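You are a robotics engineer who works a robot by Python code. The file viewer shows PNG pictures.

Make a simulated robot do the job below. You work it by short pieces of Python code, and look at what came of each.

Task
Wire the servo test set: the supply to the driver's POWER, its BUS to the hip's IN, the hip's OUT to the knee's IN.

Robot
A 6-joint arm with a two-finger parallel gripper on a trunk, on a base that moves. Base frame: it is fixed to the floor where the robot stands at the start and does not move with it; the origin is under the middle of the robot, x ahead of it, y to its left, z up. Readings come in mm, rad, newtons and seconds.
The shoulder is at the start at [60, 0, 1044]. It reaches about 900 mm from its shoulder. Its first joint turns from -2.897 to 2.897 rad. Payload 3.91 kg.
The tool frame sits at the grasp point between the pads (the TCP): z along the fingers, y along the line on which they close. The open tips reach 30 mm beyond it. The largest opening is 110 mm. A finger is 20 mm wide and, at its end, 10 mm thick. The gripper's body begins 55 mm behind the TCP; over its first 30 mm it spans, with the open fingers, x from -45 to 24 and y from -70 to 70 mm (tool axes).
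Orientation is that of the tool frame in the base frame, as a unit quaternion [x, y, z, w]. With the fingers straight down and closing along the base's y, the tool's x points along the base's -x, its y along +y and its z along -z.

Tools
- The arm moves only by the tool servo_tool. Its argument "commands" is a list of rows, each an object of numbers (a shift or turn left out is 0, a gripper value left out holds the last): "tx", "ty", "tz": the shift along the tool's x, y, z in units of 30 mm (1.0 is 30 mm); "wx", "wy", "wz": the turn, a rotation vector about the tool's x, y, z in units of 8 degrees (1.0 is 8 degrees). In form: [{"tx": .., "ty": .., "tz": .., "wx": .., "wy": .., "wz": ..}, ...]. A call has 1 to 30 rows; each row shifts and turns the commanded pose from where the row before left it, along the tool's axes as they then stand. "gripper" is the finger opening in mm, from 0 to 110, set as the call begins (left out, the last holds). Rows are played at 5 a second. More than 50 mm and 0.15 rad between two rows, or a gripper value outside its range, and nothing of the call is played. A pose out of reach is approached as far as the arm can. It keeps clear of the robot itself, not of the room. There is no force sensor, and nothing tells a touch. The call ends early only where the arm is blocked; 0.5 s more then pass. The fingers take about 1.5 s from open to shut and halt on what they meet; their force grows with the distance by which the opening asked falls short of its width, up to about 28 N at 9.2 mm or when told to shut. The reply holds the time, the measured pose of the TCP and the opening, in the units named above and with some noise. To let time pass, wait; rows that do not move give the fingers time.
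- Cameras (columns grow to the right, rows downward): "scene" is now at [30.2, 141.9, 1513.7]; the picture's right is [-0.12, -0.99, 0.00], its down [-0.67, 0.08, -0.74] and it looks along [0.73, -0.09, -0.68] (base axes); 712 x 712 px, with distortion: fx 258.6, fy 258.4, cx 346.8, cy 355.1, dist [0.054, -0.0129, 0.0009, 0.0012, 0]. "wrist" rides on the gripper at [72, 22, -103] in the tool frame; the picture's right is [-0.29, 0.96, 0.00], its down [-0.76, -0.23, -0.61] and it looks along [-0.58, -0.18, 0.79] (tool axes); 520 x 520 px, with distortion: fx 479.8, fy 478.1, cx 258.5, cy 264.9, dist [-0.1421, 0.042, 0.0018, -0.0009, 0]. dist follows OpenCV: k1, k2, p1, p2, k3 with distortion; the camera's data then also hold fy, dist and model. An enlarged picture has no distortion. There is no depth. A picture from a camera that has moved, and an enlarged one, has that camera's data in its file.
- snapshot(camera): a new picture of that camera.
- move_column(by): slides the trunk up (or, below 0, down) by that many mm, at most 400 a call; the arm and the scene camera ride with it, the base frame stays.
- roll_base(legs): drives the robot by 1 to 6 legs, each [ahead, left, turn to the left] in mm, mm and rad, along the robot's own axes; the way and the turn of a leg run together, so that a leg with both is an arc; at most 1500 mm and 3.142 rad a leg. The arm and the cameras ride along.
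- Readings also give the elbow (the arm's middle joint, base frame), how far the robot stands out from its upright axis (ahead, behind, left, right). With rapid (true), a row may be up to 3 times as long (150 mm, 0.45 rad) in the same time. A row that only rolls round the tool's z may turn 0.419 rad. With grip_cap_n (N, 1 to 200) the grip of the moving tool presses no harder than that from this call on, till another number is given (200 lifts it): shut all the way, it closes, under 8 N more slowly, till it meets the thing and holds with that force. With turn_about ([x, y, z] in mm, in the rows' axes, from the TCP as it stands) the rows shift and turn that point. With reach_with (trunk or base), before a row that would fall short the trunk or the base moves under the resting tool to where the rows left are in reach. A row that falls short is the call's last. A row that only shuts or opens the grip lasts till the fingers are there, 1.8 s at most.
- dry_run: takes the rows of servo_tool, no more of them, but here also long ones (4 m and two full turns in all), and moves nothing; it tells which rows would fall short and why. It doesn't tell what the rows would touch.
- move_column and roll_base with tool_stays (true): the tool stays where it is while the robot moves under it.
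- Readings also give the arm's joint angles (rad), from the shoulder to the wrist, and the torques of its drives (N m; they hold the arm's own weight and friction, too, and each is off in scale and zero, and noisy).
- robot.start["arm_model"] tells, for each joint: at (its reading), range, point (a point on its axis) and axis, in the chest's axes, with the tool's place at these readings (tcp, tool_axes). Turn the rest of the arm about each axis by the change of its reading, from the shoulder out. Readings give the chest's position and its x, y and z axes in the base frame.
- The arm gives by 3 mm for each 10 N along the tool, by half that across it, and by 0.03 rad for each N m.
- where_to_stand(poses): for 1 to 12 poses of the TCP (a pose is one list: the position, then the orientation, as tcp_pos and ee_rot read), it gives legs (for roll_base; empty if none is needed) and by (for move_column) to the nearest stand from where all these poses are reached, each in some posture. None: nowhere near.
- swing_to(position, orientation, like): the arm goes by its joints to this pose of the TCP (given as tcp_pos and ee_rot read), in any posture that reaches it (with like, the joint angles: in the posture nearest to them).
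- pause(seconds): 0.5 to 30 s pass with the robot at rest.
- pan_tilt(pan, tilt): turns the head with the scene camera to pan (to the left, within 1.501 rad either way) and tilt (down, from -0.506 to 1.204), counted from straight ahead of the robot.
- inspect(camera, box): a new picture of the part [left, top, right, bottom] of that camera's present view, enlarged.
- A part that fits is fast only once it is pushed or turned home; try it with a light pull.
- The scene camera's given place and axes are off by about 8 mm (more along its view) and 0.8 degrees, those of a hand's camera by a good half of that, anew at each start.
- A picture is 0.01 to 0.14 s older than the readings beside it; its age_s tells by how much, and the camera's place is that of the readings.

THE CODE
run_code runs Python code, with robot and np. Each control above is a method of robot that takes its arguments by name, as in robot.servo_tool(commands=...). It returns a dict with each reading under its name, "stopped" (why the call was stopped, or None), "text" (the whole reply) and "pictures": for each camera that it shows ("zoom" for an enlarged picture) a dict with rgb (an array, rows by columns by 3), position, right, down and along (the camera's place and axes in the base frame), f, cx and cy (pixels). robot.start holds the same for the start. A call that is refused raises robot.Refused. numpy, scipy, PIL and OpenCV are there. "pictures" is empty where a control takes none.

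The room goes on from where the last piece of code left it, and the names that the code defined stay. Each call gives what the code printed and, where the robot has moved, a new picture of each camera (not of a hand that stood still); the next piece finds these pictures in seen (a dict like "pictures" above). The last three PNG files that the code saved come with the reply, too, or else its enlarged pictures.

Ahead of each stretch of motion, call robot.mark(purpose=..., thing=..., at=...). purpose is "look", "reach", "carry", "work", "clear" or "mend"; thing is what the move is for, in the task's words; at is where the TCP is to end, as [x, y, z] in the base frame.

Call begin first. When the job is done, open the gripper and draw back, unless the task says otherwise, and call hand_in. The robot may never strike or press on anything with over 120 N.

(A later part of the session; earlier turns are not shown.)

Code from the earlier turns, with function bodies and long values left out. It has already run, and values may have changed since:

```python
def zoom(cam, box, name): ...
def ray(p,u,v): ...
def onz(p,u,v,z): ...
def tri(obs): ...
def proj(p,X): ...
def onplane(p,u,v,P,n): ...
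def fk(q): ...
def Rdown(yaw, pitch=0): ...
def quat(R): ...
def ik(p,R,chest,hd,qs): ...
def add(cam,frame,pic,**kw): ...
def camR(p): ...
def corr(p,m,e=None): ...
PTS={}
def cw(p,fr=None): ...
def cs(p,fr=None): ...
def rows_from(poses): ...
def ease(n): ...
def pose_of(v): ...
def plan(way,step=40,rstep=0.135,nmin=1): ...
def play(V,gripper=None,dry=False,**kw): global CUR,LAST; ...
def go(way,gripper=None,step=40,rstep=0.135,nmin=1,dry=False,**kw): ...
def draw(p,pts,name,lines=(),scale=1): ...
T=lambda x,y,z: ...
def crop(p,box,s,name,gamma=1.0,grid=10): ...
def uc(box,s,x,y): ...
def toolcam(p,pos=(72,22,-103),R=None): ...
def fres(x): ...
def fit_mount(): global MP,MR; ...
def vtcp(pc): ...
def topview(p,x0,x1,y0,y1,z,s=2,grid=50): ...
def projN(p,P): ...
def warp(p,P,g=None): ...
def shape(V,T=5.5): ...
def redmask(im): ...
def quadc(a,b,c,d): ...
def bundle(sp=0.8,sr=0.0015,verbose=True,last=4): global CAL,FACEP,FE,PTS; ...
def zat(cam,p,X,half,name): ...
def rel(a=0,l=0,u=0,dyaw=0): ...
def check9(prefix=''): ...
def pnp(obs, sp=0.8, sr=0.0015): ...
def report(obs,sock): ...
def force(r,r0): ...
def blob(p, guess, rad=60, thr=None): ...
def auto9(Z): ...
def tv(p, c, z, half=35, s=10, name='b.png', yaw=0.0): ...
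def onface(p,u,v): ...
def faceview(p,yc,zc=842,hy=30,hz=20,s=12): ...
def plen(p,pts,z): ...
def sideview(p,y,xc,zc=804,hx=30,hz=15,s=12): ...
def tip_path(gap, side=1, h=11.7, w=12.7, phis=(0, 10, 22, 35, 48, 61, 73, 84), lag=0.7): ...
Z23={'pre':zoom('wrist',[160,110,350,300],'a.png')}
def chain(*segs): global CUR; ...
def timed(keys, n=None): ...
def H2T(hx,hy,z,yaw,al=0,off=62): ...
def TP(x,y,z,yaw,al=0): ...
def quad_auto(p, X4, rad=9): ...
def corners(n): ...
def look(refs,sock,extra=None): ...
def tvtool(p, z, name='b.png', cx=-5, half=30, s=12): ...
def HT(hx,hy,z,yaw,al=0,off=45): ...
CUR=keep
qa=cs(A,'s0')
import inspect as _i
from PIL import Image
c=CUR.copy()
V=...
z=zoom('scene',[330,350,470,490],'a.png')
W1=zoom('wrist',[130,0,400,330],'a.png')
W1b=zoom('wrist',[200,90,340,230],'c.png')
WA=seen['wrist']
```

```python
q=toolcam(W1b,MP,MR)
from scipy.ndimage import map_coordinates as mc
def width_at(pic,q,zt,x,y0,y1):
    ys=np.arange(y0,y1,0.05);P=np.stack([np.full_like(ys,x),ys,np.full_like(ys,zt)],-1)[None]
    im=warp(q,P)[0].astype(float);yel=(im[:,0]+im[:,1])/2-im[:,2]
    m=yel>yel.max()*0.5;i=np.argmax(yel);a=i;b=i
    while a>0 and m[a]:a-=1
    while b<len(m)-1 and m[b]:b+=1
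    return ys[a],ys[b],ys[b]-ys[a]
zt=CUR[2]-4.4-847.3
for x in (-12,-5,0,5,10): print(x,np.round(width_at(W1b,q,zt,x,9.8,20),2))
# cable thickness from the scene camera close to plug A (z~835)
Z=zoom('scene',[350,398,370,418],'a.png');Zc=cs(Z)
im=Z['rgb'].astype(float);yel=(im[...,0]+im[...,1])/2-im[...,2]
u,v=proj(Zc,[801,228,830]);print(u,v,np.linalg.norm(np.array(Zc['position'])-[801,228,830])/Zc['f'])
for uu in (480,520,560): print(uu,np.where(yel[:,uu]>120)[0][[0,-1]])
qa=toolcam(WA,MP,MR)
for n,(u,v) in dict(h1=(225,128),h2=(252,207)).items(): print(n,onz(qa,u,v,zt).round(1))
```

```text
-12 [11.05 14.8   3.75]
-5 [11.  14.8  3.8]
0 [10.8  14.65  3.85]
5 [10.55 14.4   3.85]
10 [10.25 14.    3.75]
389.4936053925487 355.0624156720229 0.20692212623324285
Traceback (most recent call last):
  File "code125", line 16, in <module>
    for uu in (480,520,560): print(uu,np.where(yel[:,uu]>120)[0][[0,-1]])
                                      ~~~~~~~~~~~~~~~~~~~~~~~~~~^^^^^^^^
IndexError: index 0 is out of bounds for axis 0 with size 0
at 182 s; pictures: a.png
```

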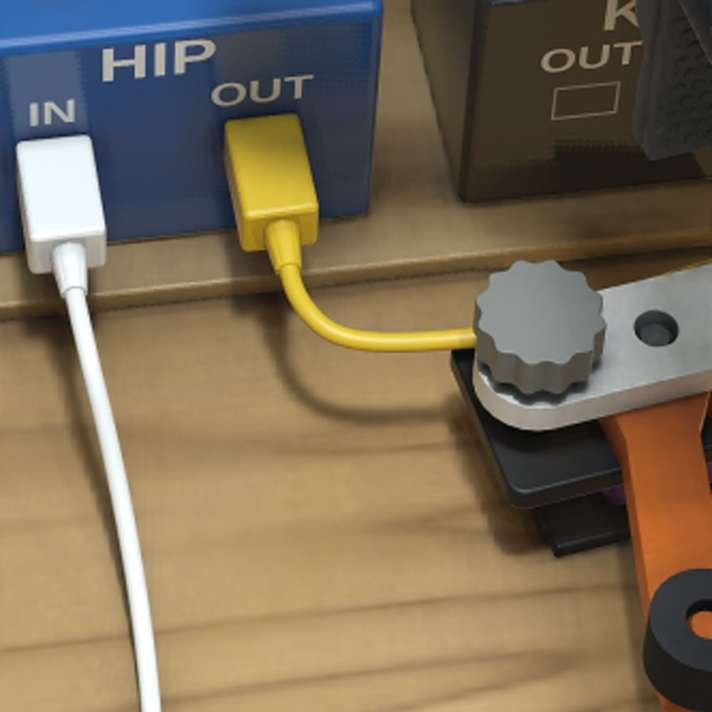

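```python
qa=toolcam(WA,MP,MR);qb=toolcam(W1b,MP,MR);q1=toolcam(W1,MP,MR)
zt=CUR[2]-4.4-847.3
# hole rims on the bar's top face
h1=(94,150);h2=(197,436)
for n,(u,v) in dict(h1=h1,h2=h2).items(): print(n,onz(qb,u,v,zt).round(1))
print('edges',[onz(qb,u,v,zt).round(1) for u,v in [(180,0),(337,519),(0,270),(100,505)]])
print('knobs',onz(q1,149,117,zt-9.7).round(1),onz(q1,270,444,zt-9.7).round(1))
print(tri([(cw(W1b),*h1),(Zc,656,328)]))
print(tri([(cw(W1),149,117),(Zc,540,316)]))
print(onz(cw(W1b),*h1,847.3),onz(cw(W1b),*h2,847.3))
print(vtcp(WA) if True else '')
```

```text
h1 [17.3 -4.6 48.3]
h2 [-14.6  -4.5  48.3]
edges [array([28. ,  7.1, 48.3]), array([-28.6,   6.8,  48.3]), array([  8.6, -17.2,  48.3]), array([-19.7, -16.9,  48.3])]
knobs [41.8 -5.3 38.6] [-42.9  -5.1  38.6]
(array([792.3169, 176.354 , 844.823 ]), [0.06, 0.06])
(array([787.4964, 201.5227, 858.2182]), [0.11, 0.11])
[792.598  177.3796 847.3   ] [798.6728 146.0237 847.3   ]
(array([798.3435, 162.3325, 896.2254]), array([[-0.1871,  0.9823,  0.0017],
       [ 0.9823,  0.1871, -0.0005],
       [-0.0008,  0.0015, -1.    ]]))
at 182 s; pictures: none, as the robot has not moved
```

```python
for yw in (-2.9,-2.95,-3.0,-3.05): print(yw,go([[706,203.4,878,yw]],dry=True)[:60])
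r=go([[792.6,163.3,888,-1.38],[792.3,163.3,875.3,-1.38]],step=8)
W2=zoom('wrist',[130,0,430,300],'a.png')
print(vtcp(W2)[0])
tvtool(W2,CUR[2]-4.0-847.3,cx=0,half=45,s=8)
```

```text
-2.9 every row is in reach
-2.95 every row is in reach
-3.0 every row is in reach
-3.05 would fall short: row 15 (row 15: joint 6 at its end (1 is a
rows 5 t 183.4 stop None cmd [792.3  163.3  875.3   -1.38   0.     0.  ] err [ 2.  -0.6 -0.8] [-0.001 -0.002 -0.001] grip 37.9 chest 1042.8
[792.4775 162.5445 870.9951]
at 183 s; pictures: scene, wrist, a.png, b.png
```

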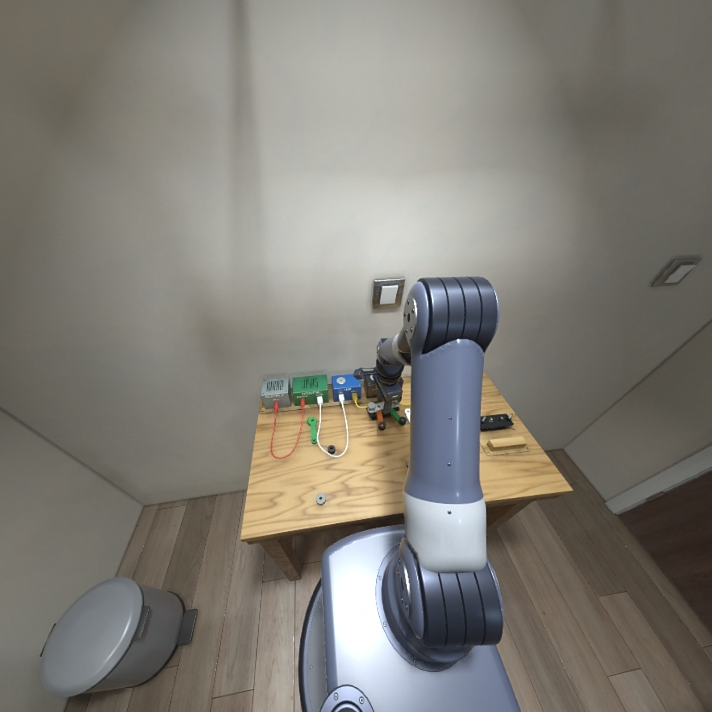

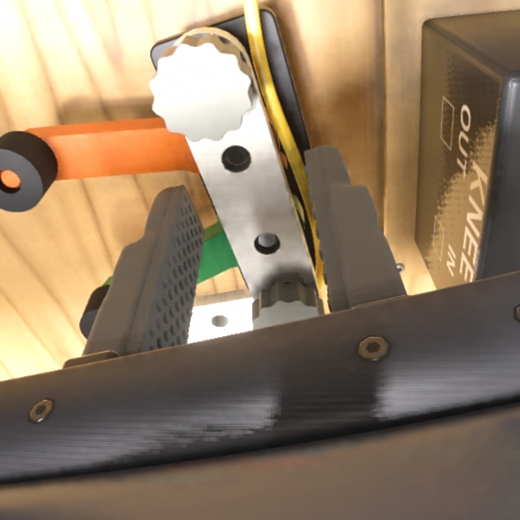

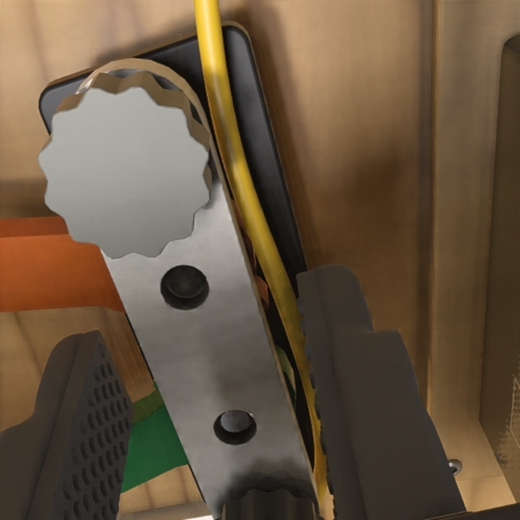

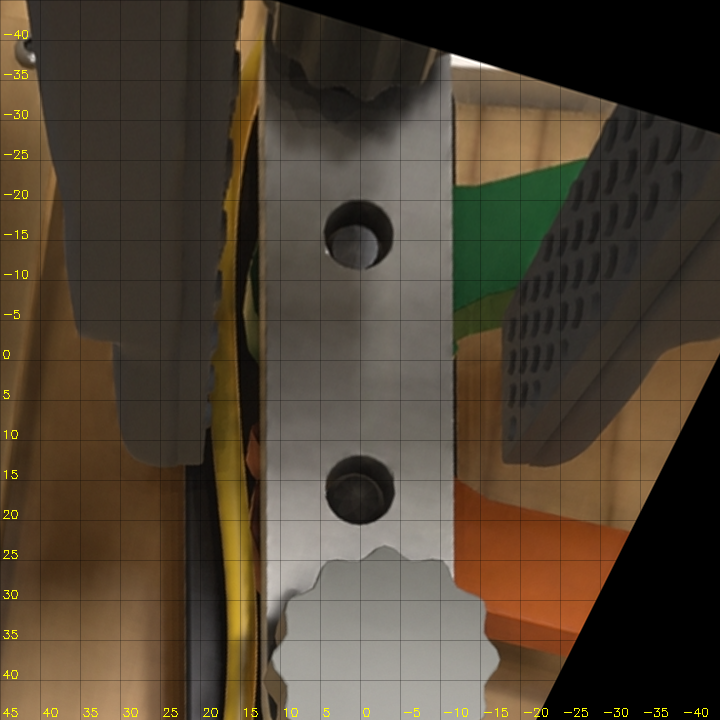

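```python
r=robot.servo_tool(commands=[{}],gripper=0);print(r['gripper_width'],r['time_s']);G0=r
W3=zoom('wrist',[130,0,430,300],'a.png')
tvtool(W3,CUR[2]-4.0-847.3,cx=0,half=45,s=8)
```

```text
23.4 184.2
at 184 s; pictures: scene, wrist, a.png, b.png
```

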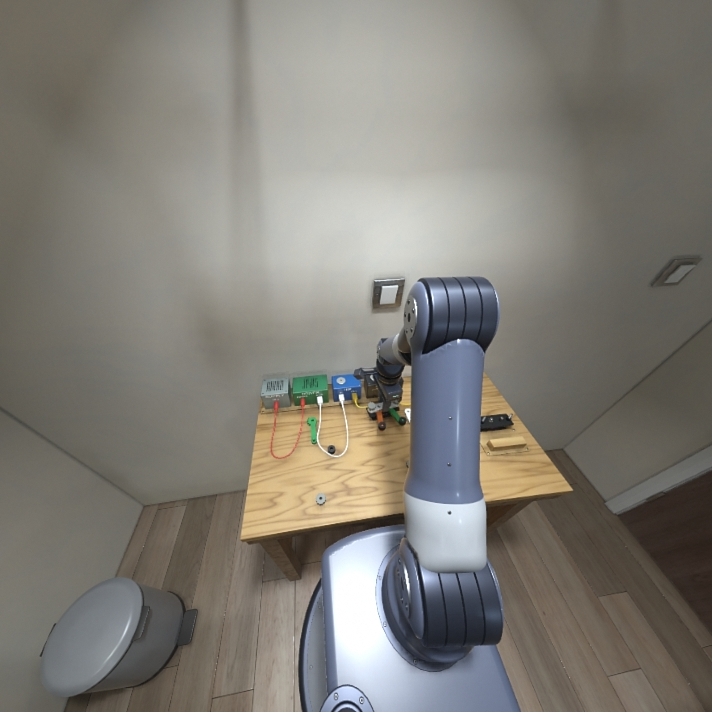

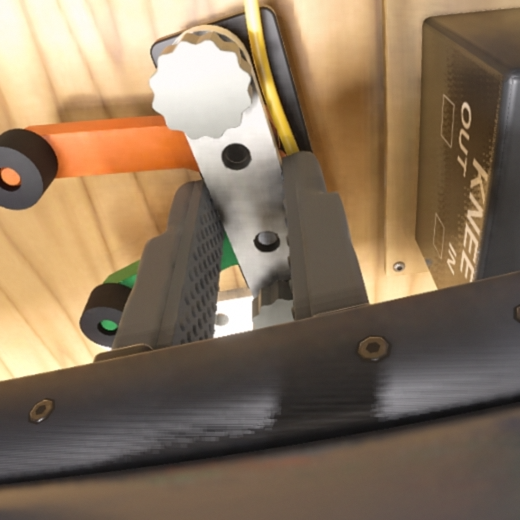

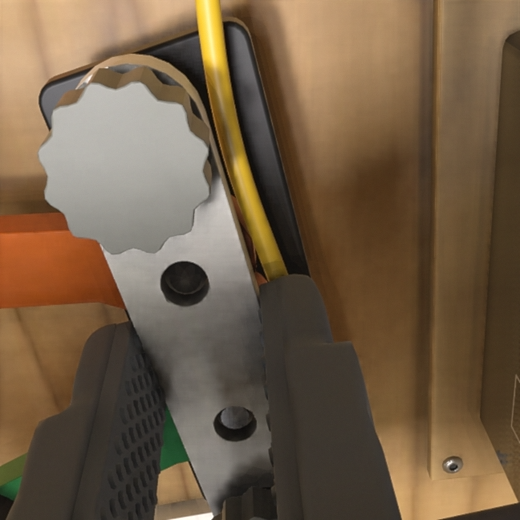

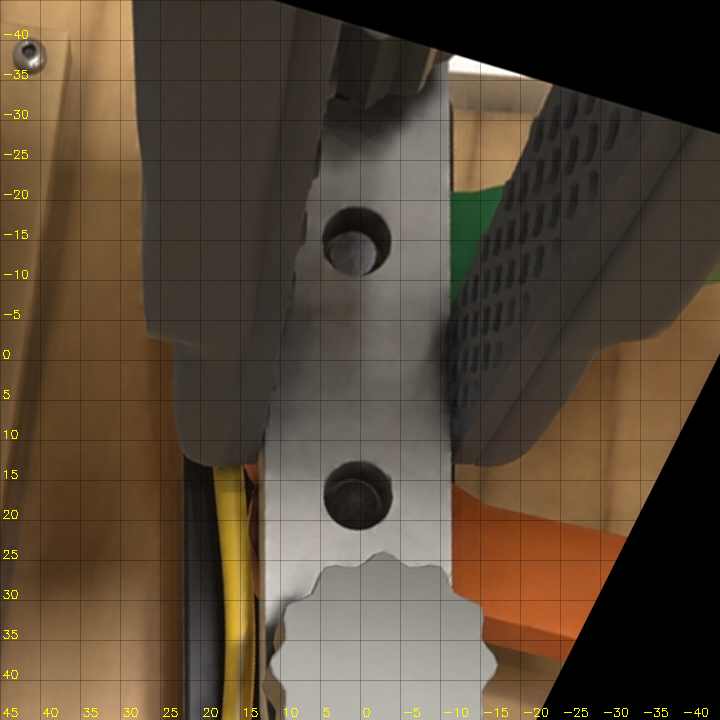

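```python
robot.mark(purpose='mend',thing='model gripper: carry it back to where it stood',at=[706,203,875.5])
r=go([[790.5,163.3,878.2,-1.38],[770,164,878.8,-1.39],[730,172,878.8,-1.55]],step=9,rstep=0.06)
z=zoom('scene',[330,350,470,490],'a.png')
```

```text
rows 10 t 186.6 stop None cmd [730.   172.   878.8   -1.55   0.     0.  ] err [ 1.6  0.2 -0.9] [-0.004  0.004 -0.001] grip 23.5 chest 1042.8
at 187 s; pictures: scene, wrist, a.png
```

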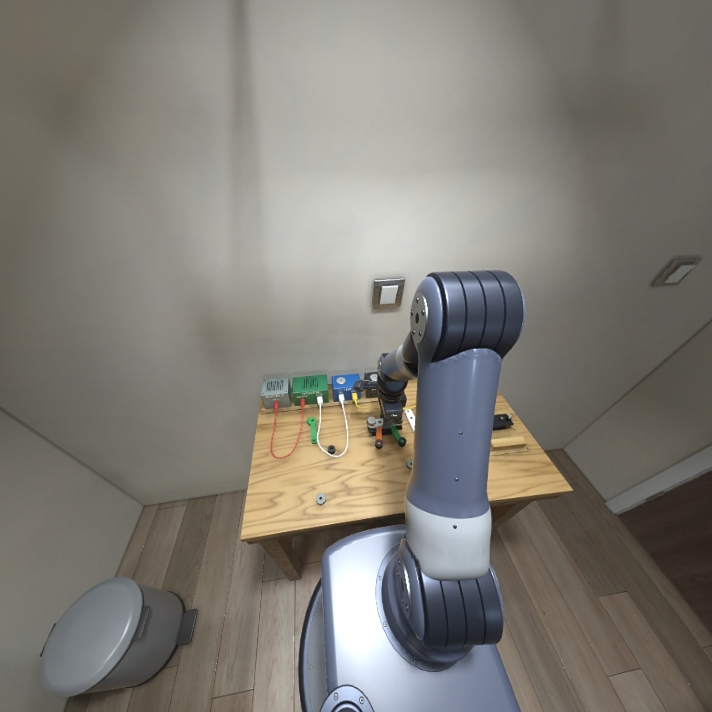

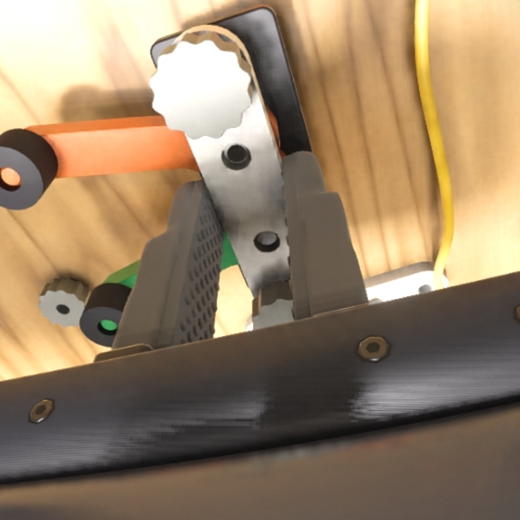

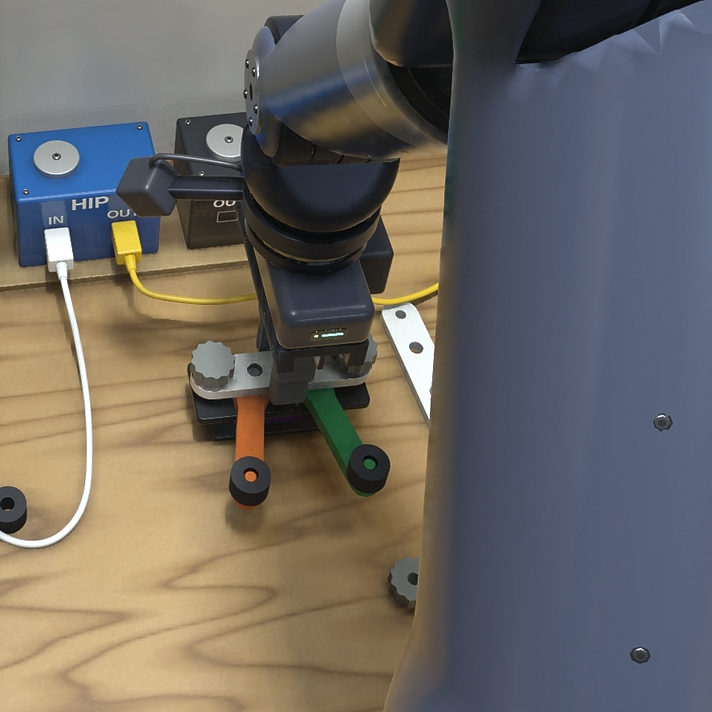

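```python
V=plan([[712,192,878.8,-2.3],[706.2,203.2,878.4,-2.96],[706.2,203.4,875.4,-3.0]],step=9,rstep=0.13)
print(len(V),play(V,dry=True))
r=play(V)
z=zoom('scene',[330,350,470,490],'a.png')
```

```text
14 every row is in reach
rows 14 t 189.9 stop None cmd [706.2 203.4 875.4  -3.    0.    0. ] err [ 0.5 -1.7 -1. ] [ 0.014 -0.001  0.011] grip 23.5 chest 1042.8
at 190 s; pictures: scene, wrist, a.png
```

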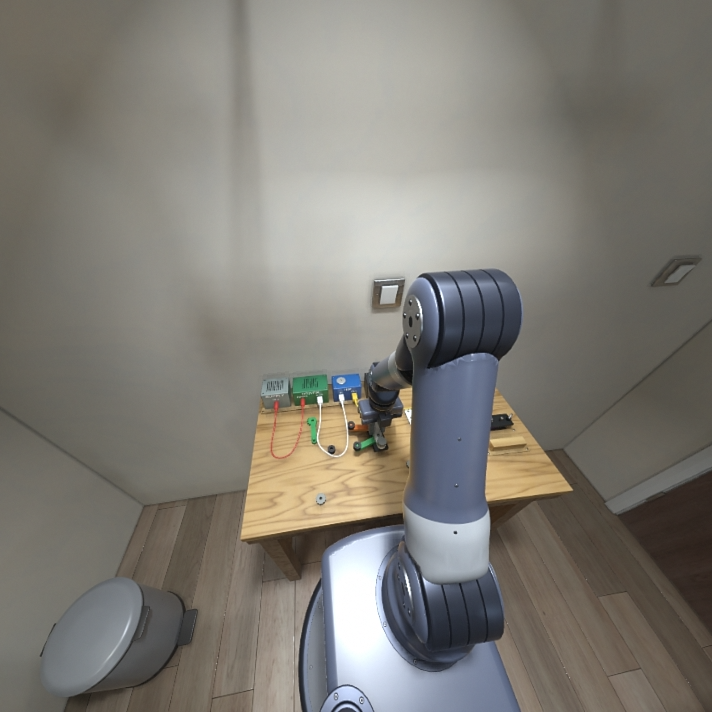

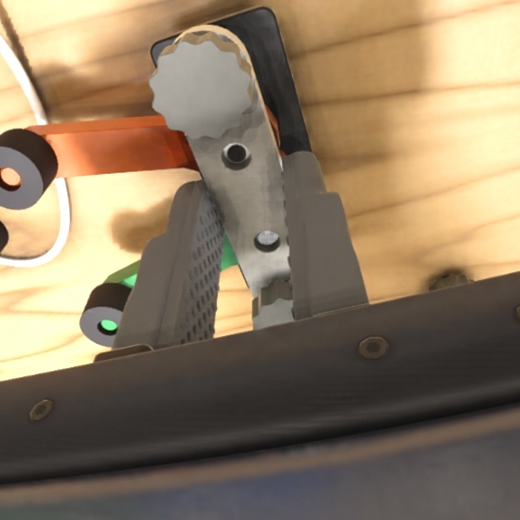

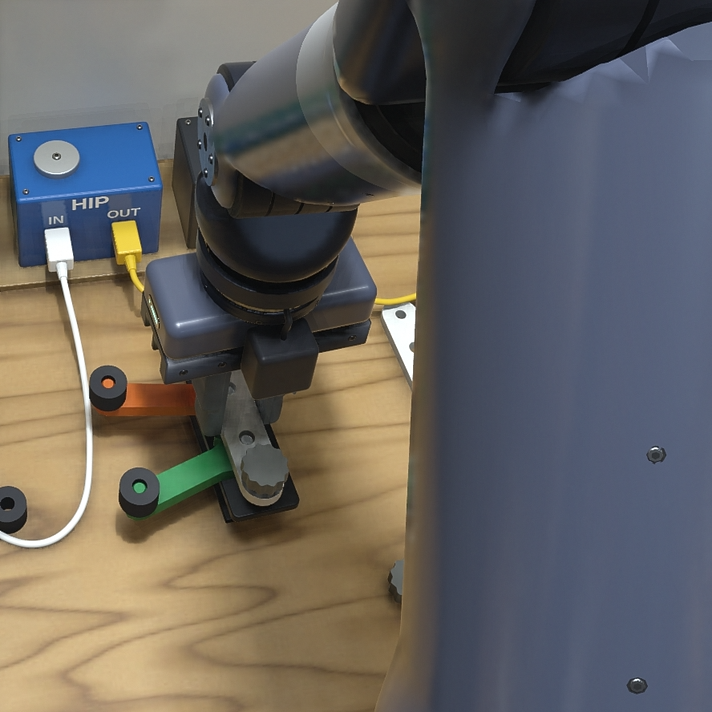

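```python
a=topview(cs(Z23['L']),620,880,120,360,850,s=2.5);b=topview(cs(z),620,880,120,360,850,s=2.5)
Image.fromarray(np.hstack([a,b])).save('b.png')
print(force(r,G0))
```

```text
[ 0.1  0.3 -6.5]
at 190 s; pictures: b.png
```

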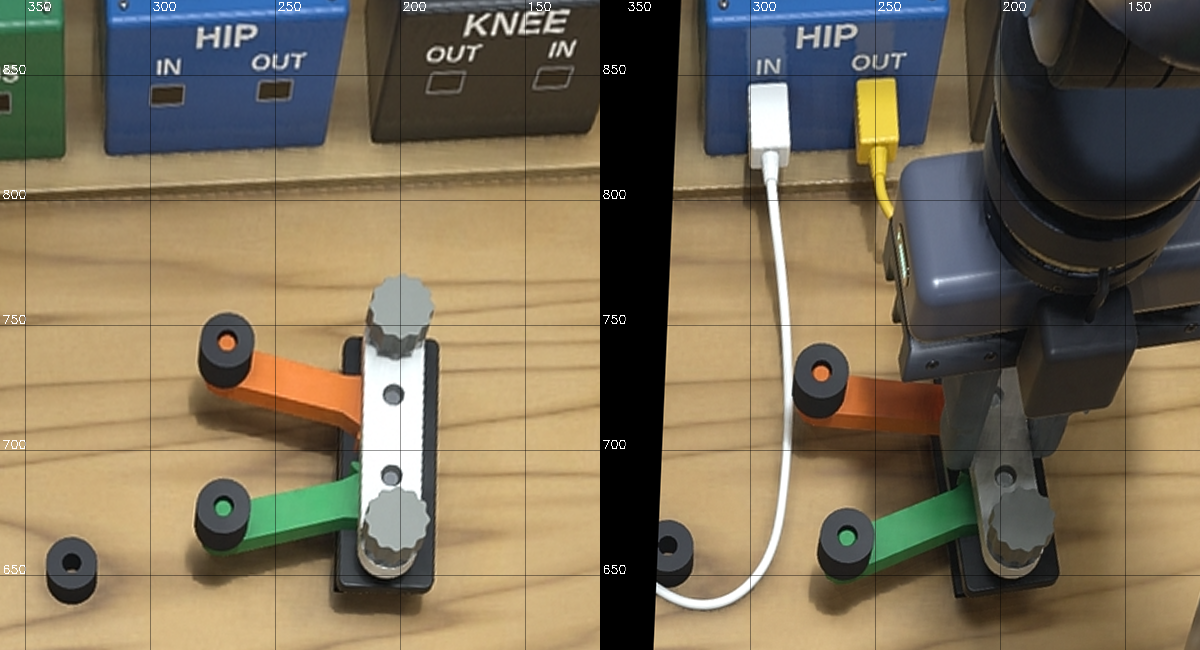

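```python
robot.mark(purpose='reach',thing="yellow lead's free plug, to tip it flat",at=[839,-58,842])
c=CUR.copy()
V=timed([(2,[c[0],c[1],c[2]+0.5,-3.0]),(4,[707,202,903,-2.97]),(6,[722,178,918,-2.74]),(11,[805,20,912,-2.04]),(14,[834,-46,886,-1.63]),(16,[838,-58,866,-1.5])])
r=play(V,gripper=32)
W=robot.snapshot(camera='wrist')['pictures']['wrist']
Wz=zoom('wrist',[150,60,370,280],'c.png')
tvtool(W,CUR[2]-4.4-811.3,cx=0,half=40,s=9)
z=zoom('scene',[330,350,470,490],'a.png')
```

```text
max step 41.5 0.149
rows 16 t 194.5 stop None cmd [838.  -58.  866.   -1.5   0.    0. ] err [ 2.4 -0.8 -1.2] [ 0.     0.    -0.001] grip 31.4 chest 1042.8
at 195 s; pictures: scene, wrist, c.png, b.png, a.png
```

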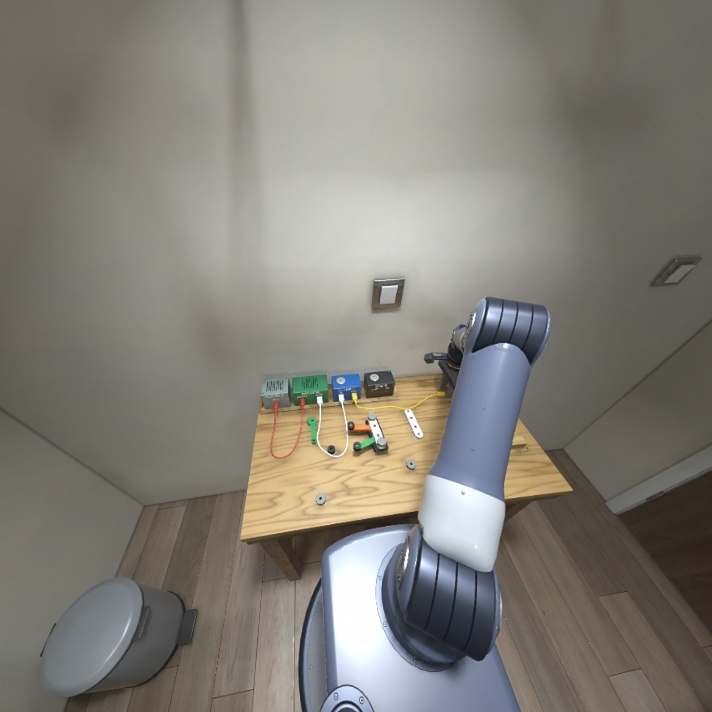

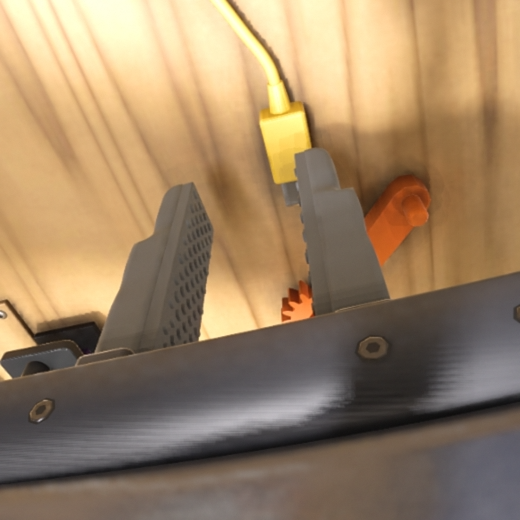

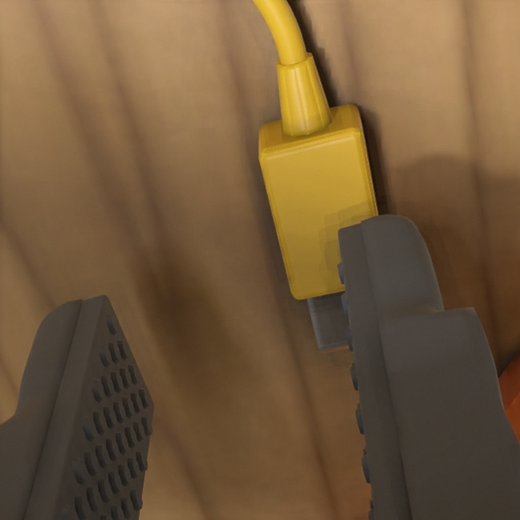

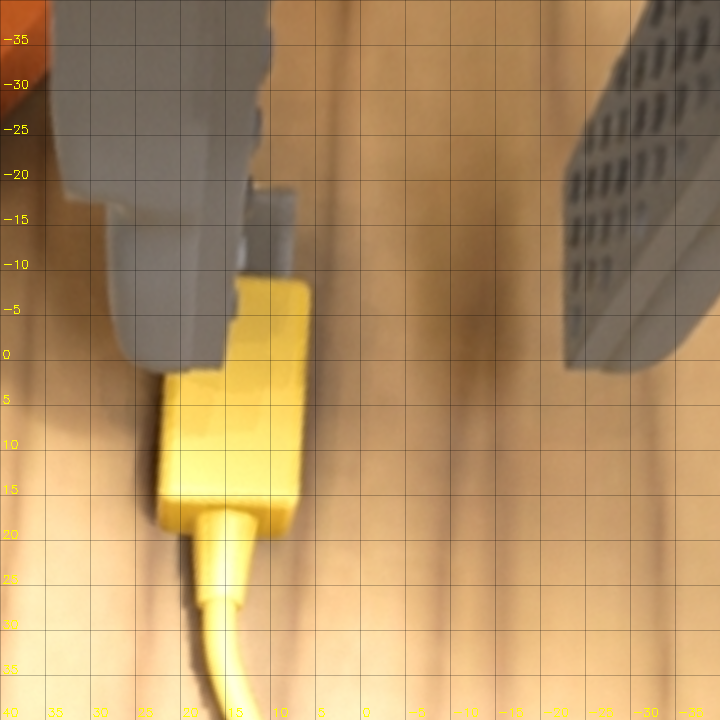

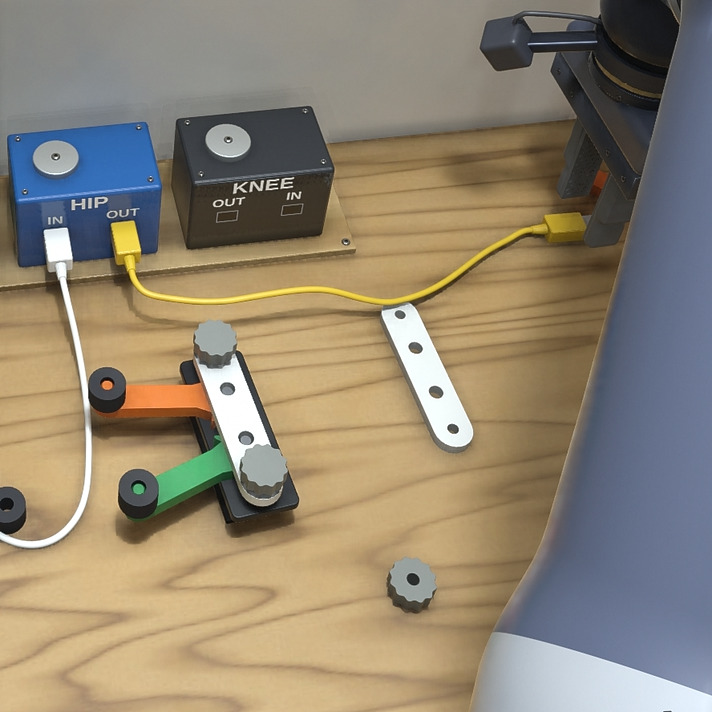

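```python
q=toolcam(Wz,MP,MR);zt=CUR[2]-4.2-808.9
tvtool(Wz,zt,cx=2,half=30,s=12)
P=[onz(q,u,v,zt) for u,v in [(259,152),(365,128),(291,297),(378,213),(338,295)]]
for p_ in P: print(p_.round(1))
print(vtcp(Wz)[0]-CUR[:3])
```

```text
[15.   7.1 52.9]
[13.9 22.9 52.9]
[-9.5  5.1 52.9]
[ 0.5 21.8 52.9]
[-11.3  12.5  52.9]
[ 0.4401 -2.2756 -2.5267]
at 195 s; pictures: b.png
```

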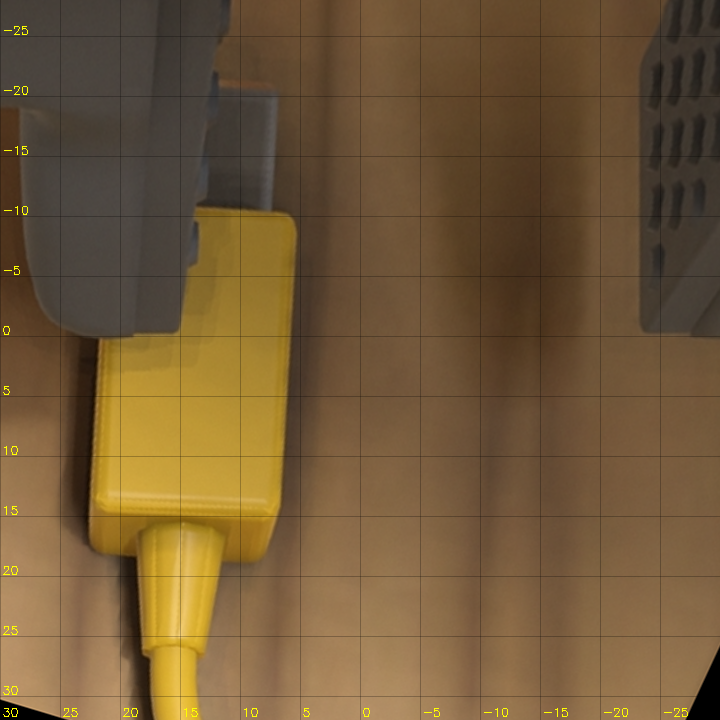

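```python
robot.mark(purpose='reach',thing="yellow lead's free plug",at=[851.6,-51.6,833.2])
r=go([[850.6,-52.1,852,-1.555],[851.6,-51.6,833.2,-1.56]],step=9,gripper=27)
Wz=zoom('wrist',[140,90,360,310],'a.png')
tvtool(Wz,CUR[2]-4.2-808.9,cx=-5,half=30,s=12)
```

```text
rows 6 t 196.2 stop None cmd [851.6  -51.6  833.2   -1.56   0.     0.  ] err [ 1.5  0.2 -1.7] [ 0.001  0.001 -0.001] grip 26.4 chest 1042.8
at 196 s; pictures: scene, wrist, a.png, b.png
```

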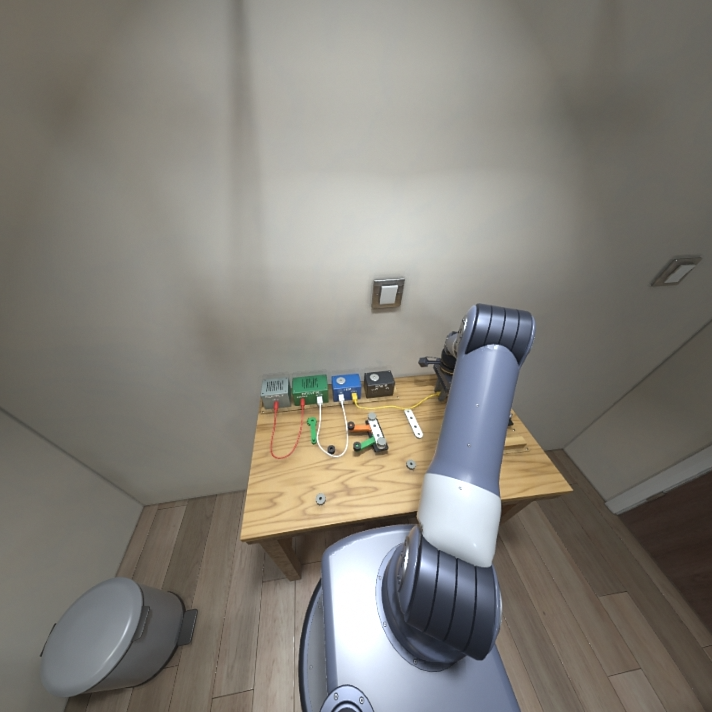

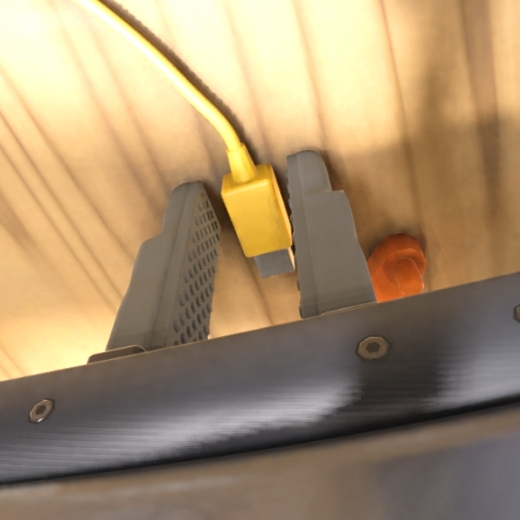

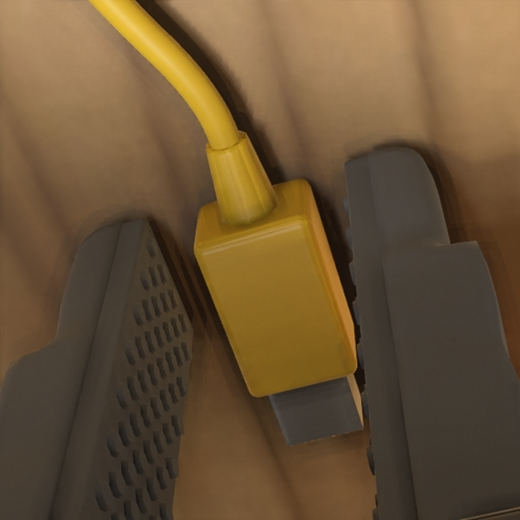

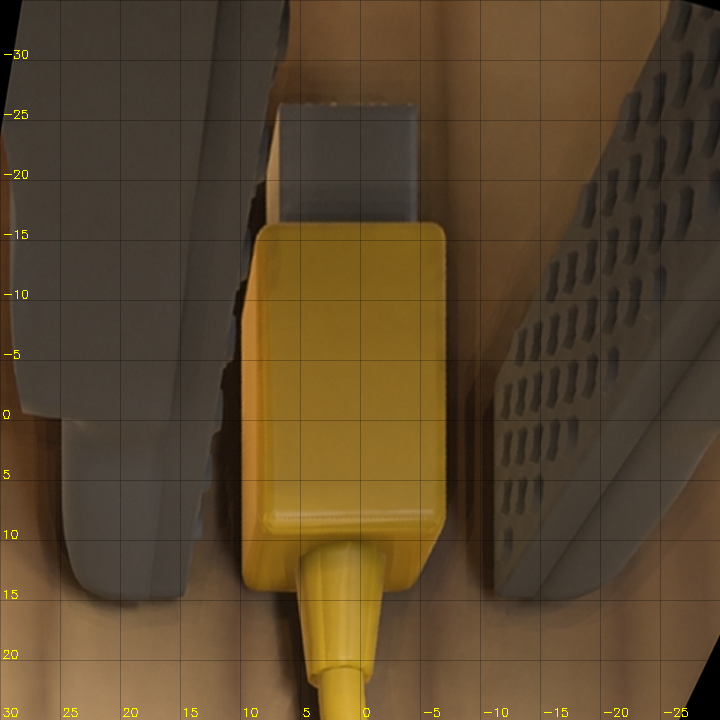

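```python
r=robot.servo_tool(commands=[{}],gripper=0);print(r['gripper_width'])
WB=zoom('wrist',[140,90,360,310],'c.png')
assert 14.2<r['gripper_width']<15.8
k=PTS['kin'];print(k)
pre=[k[0]-35.9,k[1]+1.6,866.4,0.042]
robot.mark(purpose='carry',thing="yellow lead's free plug to the knee's IN",at=[round(x,1) for x in pre[:3]])
V=shape(plan([[849,-46,862,-1.5],[824,10,900,-1.1],[802,85,900,-0.5],[801,125,880,-0.08],[812,135.6,867.5,0.035],pre],step=15,rstep=0.11),T=3)
print(len(V),play(V,dry=True))
r=play(V);F0=r
z=zoom('scene',[330,350,470,490],'a.png')
G1=zoom('wrist',[215,225,305,315],'b.png')
```

```text
14.6
[859.9429 134.5224 835.5849]
23 every row is in reach
rows 23 t 202.0 stop None cmd [824.043 136.122 866.4     0.042   0.      0.   ] err [ 1.5  0.4 -1.1] [ 0.002  0.    -0.002] grip 14.6 chest 1042.8
at 202 s; pictures: scene, wrist, c.png, a.png, b.png
```

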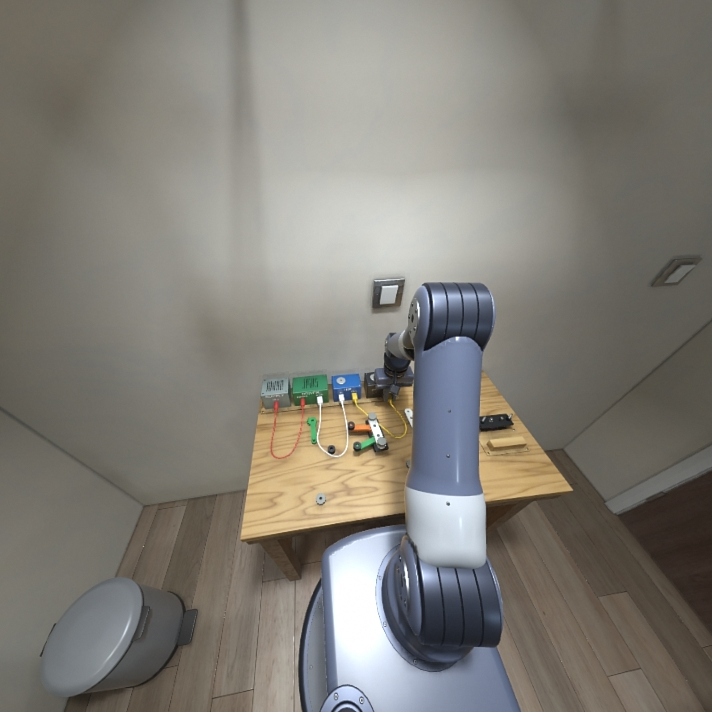

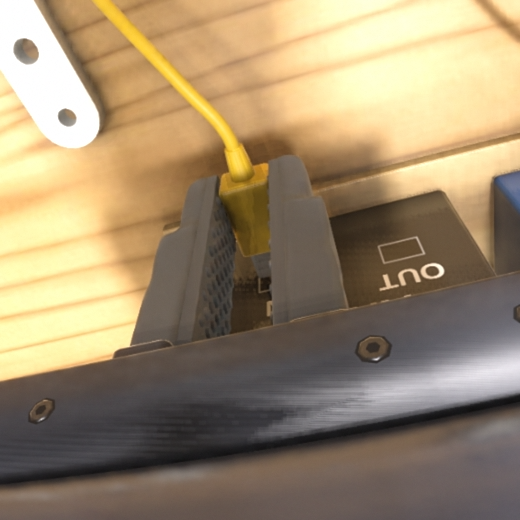

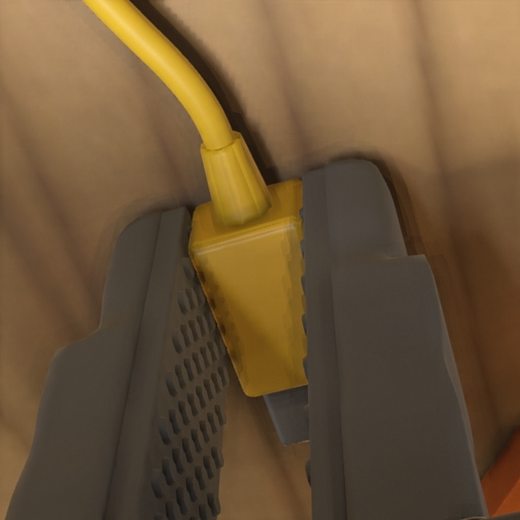

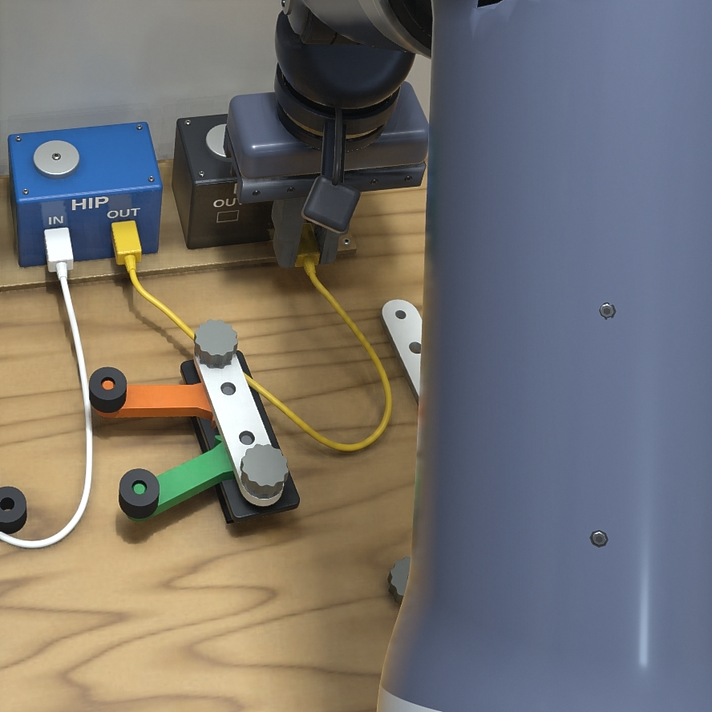

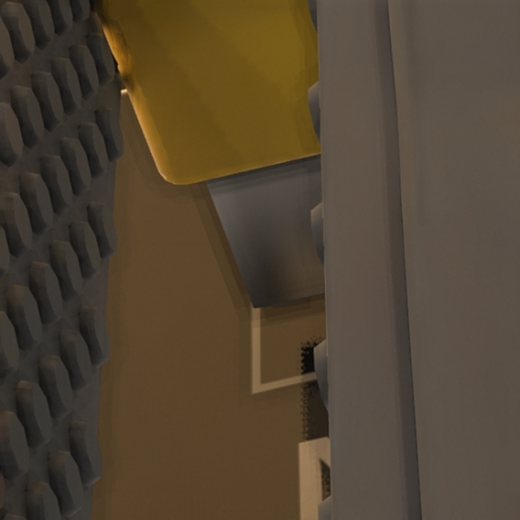

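```python
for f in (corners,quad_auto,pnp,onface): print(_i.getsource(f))
print({k:np.round(v,1).tolist() for k,v in PTS.items() if k[0] in 'kbh'})
print(corners('kin').round(1))
G2=zoom('wrist',[360,210,450,300],'a.png')
G3=zoom('wrist',[330,130,520,320],'b.png')
print([proj(cw(G2),X).round() for X in corners('kout')])
print([proj(cw(G1),X).round() for X in corners('kin')])
```

```text
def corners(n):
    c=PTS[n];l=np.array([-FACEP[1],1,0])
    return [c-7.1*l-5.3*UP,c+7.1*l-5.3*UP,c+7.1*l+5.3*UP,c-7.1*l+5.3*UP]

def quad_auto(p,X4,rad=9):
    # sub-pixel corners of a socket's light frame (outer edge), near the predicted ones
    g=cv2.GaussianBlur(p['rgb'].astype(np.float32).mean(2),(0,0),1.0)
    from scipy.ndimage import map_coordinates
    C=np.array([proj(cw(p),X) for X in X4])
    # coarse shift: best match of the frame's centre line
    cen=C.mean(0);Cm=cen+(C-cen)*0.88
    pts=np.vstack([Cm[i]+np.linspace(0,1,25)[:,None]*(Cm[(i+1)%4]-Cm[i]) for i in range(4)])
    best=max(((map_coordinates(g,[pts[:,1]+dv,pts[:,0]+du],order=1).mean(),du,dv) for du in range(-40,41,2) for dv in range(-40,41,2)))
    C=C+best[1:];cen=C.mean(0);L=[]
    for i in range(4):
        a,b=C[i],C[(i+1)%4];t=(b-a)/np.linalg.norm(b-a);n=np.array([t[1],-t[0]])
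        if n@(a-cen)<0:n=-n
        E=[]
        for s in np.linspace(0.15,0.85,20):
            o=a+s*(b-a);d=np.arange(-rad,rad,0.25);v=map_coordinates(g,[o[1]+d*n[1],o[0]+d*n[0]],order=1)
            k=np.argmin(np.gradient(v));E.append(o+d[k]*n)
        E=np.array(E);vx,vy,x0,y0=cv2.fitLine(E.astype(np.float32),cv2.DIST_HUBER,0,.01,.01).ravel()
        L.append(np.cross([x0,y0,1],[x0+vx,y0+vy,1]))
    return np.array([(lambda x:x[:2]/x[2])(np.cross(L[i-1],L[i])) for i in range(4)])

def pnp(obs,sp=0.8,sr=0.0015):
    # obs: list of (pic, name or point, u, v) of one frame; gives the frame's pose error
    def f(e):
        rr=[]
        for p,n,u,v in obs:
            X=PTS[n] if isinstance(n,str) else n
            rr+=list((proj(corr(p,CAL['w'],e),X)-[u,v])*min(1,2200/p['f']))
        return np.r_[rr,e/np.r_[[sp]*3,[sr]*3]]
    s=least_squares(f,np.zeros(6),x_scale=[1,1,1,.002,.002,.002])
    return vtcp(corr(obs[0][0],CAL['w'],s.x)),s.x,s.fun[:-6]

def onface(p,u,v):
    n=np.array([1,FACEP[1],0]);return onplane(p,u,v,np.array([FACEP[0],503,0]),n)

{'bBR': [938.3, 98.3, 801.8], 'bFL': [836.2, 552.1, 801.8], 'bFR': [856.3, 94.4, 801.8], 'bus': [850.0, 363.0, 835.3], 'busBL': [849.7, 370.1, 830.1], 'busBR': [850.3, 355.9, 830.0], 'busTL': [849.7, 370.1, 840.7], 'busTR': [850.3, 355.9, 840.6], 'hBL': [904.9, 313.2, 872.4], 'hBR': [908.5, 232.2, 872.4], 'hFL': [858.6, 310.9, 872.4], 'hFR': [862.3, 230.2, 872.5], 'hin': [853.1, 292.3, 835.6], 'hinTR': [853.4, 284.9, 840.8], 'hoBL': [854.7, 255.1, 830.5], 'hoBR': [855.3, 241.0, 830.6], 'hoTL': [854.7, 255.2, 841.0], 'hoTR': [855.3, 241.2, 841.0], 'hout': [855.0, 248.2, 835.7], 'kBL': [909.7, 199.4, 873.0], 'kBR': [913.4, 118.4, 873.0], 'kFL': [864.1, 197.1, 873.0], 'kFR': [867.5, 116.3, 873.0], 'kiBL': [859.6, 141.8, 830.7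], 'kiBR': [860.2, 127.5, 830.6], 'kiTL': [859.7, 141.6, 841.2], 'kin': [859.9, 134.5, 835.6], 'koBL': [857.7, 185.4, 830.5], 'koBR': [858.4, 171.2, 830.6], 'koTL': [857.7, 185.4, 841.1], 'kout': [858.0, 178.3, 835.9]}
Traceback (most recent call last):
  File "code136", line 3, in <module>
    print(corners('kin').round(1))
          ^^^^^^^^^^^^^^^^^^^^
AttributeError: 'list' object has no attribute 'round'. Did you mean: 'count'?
at 202 s; pictures: none, as the robot has not moved
```

```python
G2=zoom('wrist',[360,210,450,300],'a.png')
G3=zoom('wrist',[330,130,520,320],'b.png')
Q=quad_auto(G2,corners('kout'));print(Q.round(1))
print([proj(cw(G2),X).round() for X in corners('kout')])
print([proj(cw(G1),X).round() for X in corners('kin')])
kiTR=PTS['kiTL']+PTS['kiBR']-PTS['kiBL']
koTR=PTS['koTL']+PTS['koBR']-PTS['koBL']
obs=[(G2,X,*uv) for X,uv in zip(['koBR','koBL','koTL',koTR],Q)]+[(G1,kiTR,253,394)]
vp,vR=report(obs,'kin')
print('TR in tool',(vR.T@(kiTR-vp)).round(2))
q=toolcam(G1,MP,MR)
for z_ in (22,22.5,23): print('shell tip corner',onz(q,253,307,z_).round(2),'shell root',onz(q,208,183,z_).round(2))
```

```text
[[101.7 209.4]
 [327.7 154.4]
 [374.3 255. ]
 [135.4 310.8]]
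[array([ 82., 207.]), array([309., 152.]), array([355., 252.]), array([116., 308.])]
[array([238., 278.]), array([453., 226.]), array([464., 334.]), array([238., 386.])]
e [ 0.0264 -0.9031 -0.5748 -0.0002  0.0003 -0.0008] res [-1.3  0.2 -0.2 -0.3  0.9 -0.1 -0.1  0.9  0.4 -0.8]
vtcp-cmd [ 2.87 -2.24 -4.34] rot [-0.0002 -0.0006 -0.0064] socket in tool [-33.01  -0.58  26.5 ]
TR in tool [-33.12  -7.73  21.  ]
shell tip corner [-27.44  -6.05  22.  ] shell root [-17.87  -5.88  22.  ]
shell tip corner [-27.83  -6.17  22.5 ] shell root [-18.22  -6.    22.5 ]
shell tip corner [-28.22  -6.29  23.  ] shell root [-18.57  -6.11  23.  ]
at 202 s; pictures: a.png, b.png
```

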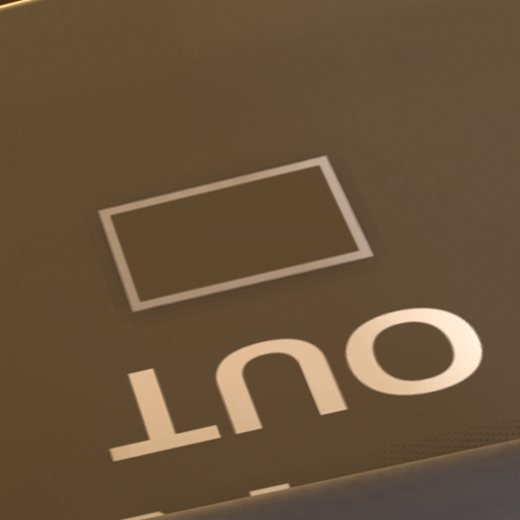

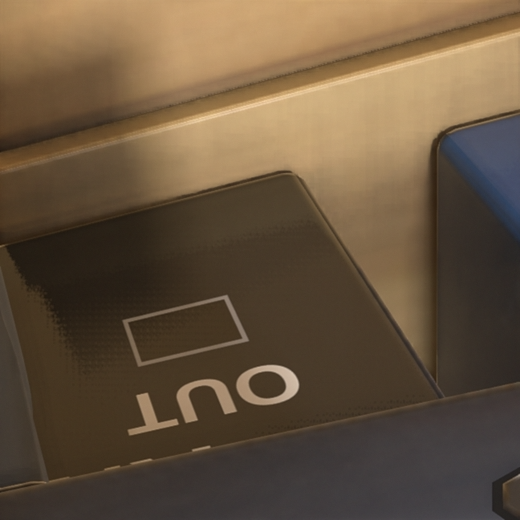

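```python
robot.mark(purpose='work',thing="yellow plug into the knee's IN",at=[round(float(x),1) for x in rel(25,-0.2,0.1)[:3]])
r=go([rel(2.5,-0.2,0.1),rel(9.3,-0.2,0.1)],step=2.8)
f=force(r,F0);print(f)
G4=zoom('wrist',[215,225,305,315],'a.png')
if f[0]<6.5:
    r=go([rel(15.7)],step=4);print(force(r,F0))
    G5=zoom('wrist',[215,205,305,295],'b.png')
    G6=zoom('wrist',[340,160,470,290],'c.png')
```

```text
rows 5 t 203.4 stop None cmd [833.343 136.308 866.5     0.042   0.      0.   ] err [ 0.8 -0.5 -0.4] [ 0.004  0.004 -0.002] grip 14.6 chest 1042.8
[ 3.8  0.5 -0.2]
rows 6 t 204.6 stop None cmd [849.03  136.96  866.5     0.042   0.      0.   ] err [-6.3 -0.9 -0.5] [-0.     0.022 -0.002] grip 14.6 chest 1045.2
[20.4  1.4 -3.7]
at 205 s; pictures: scene, wrist, a.png, b.png, c.png
```

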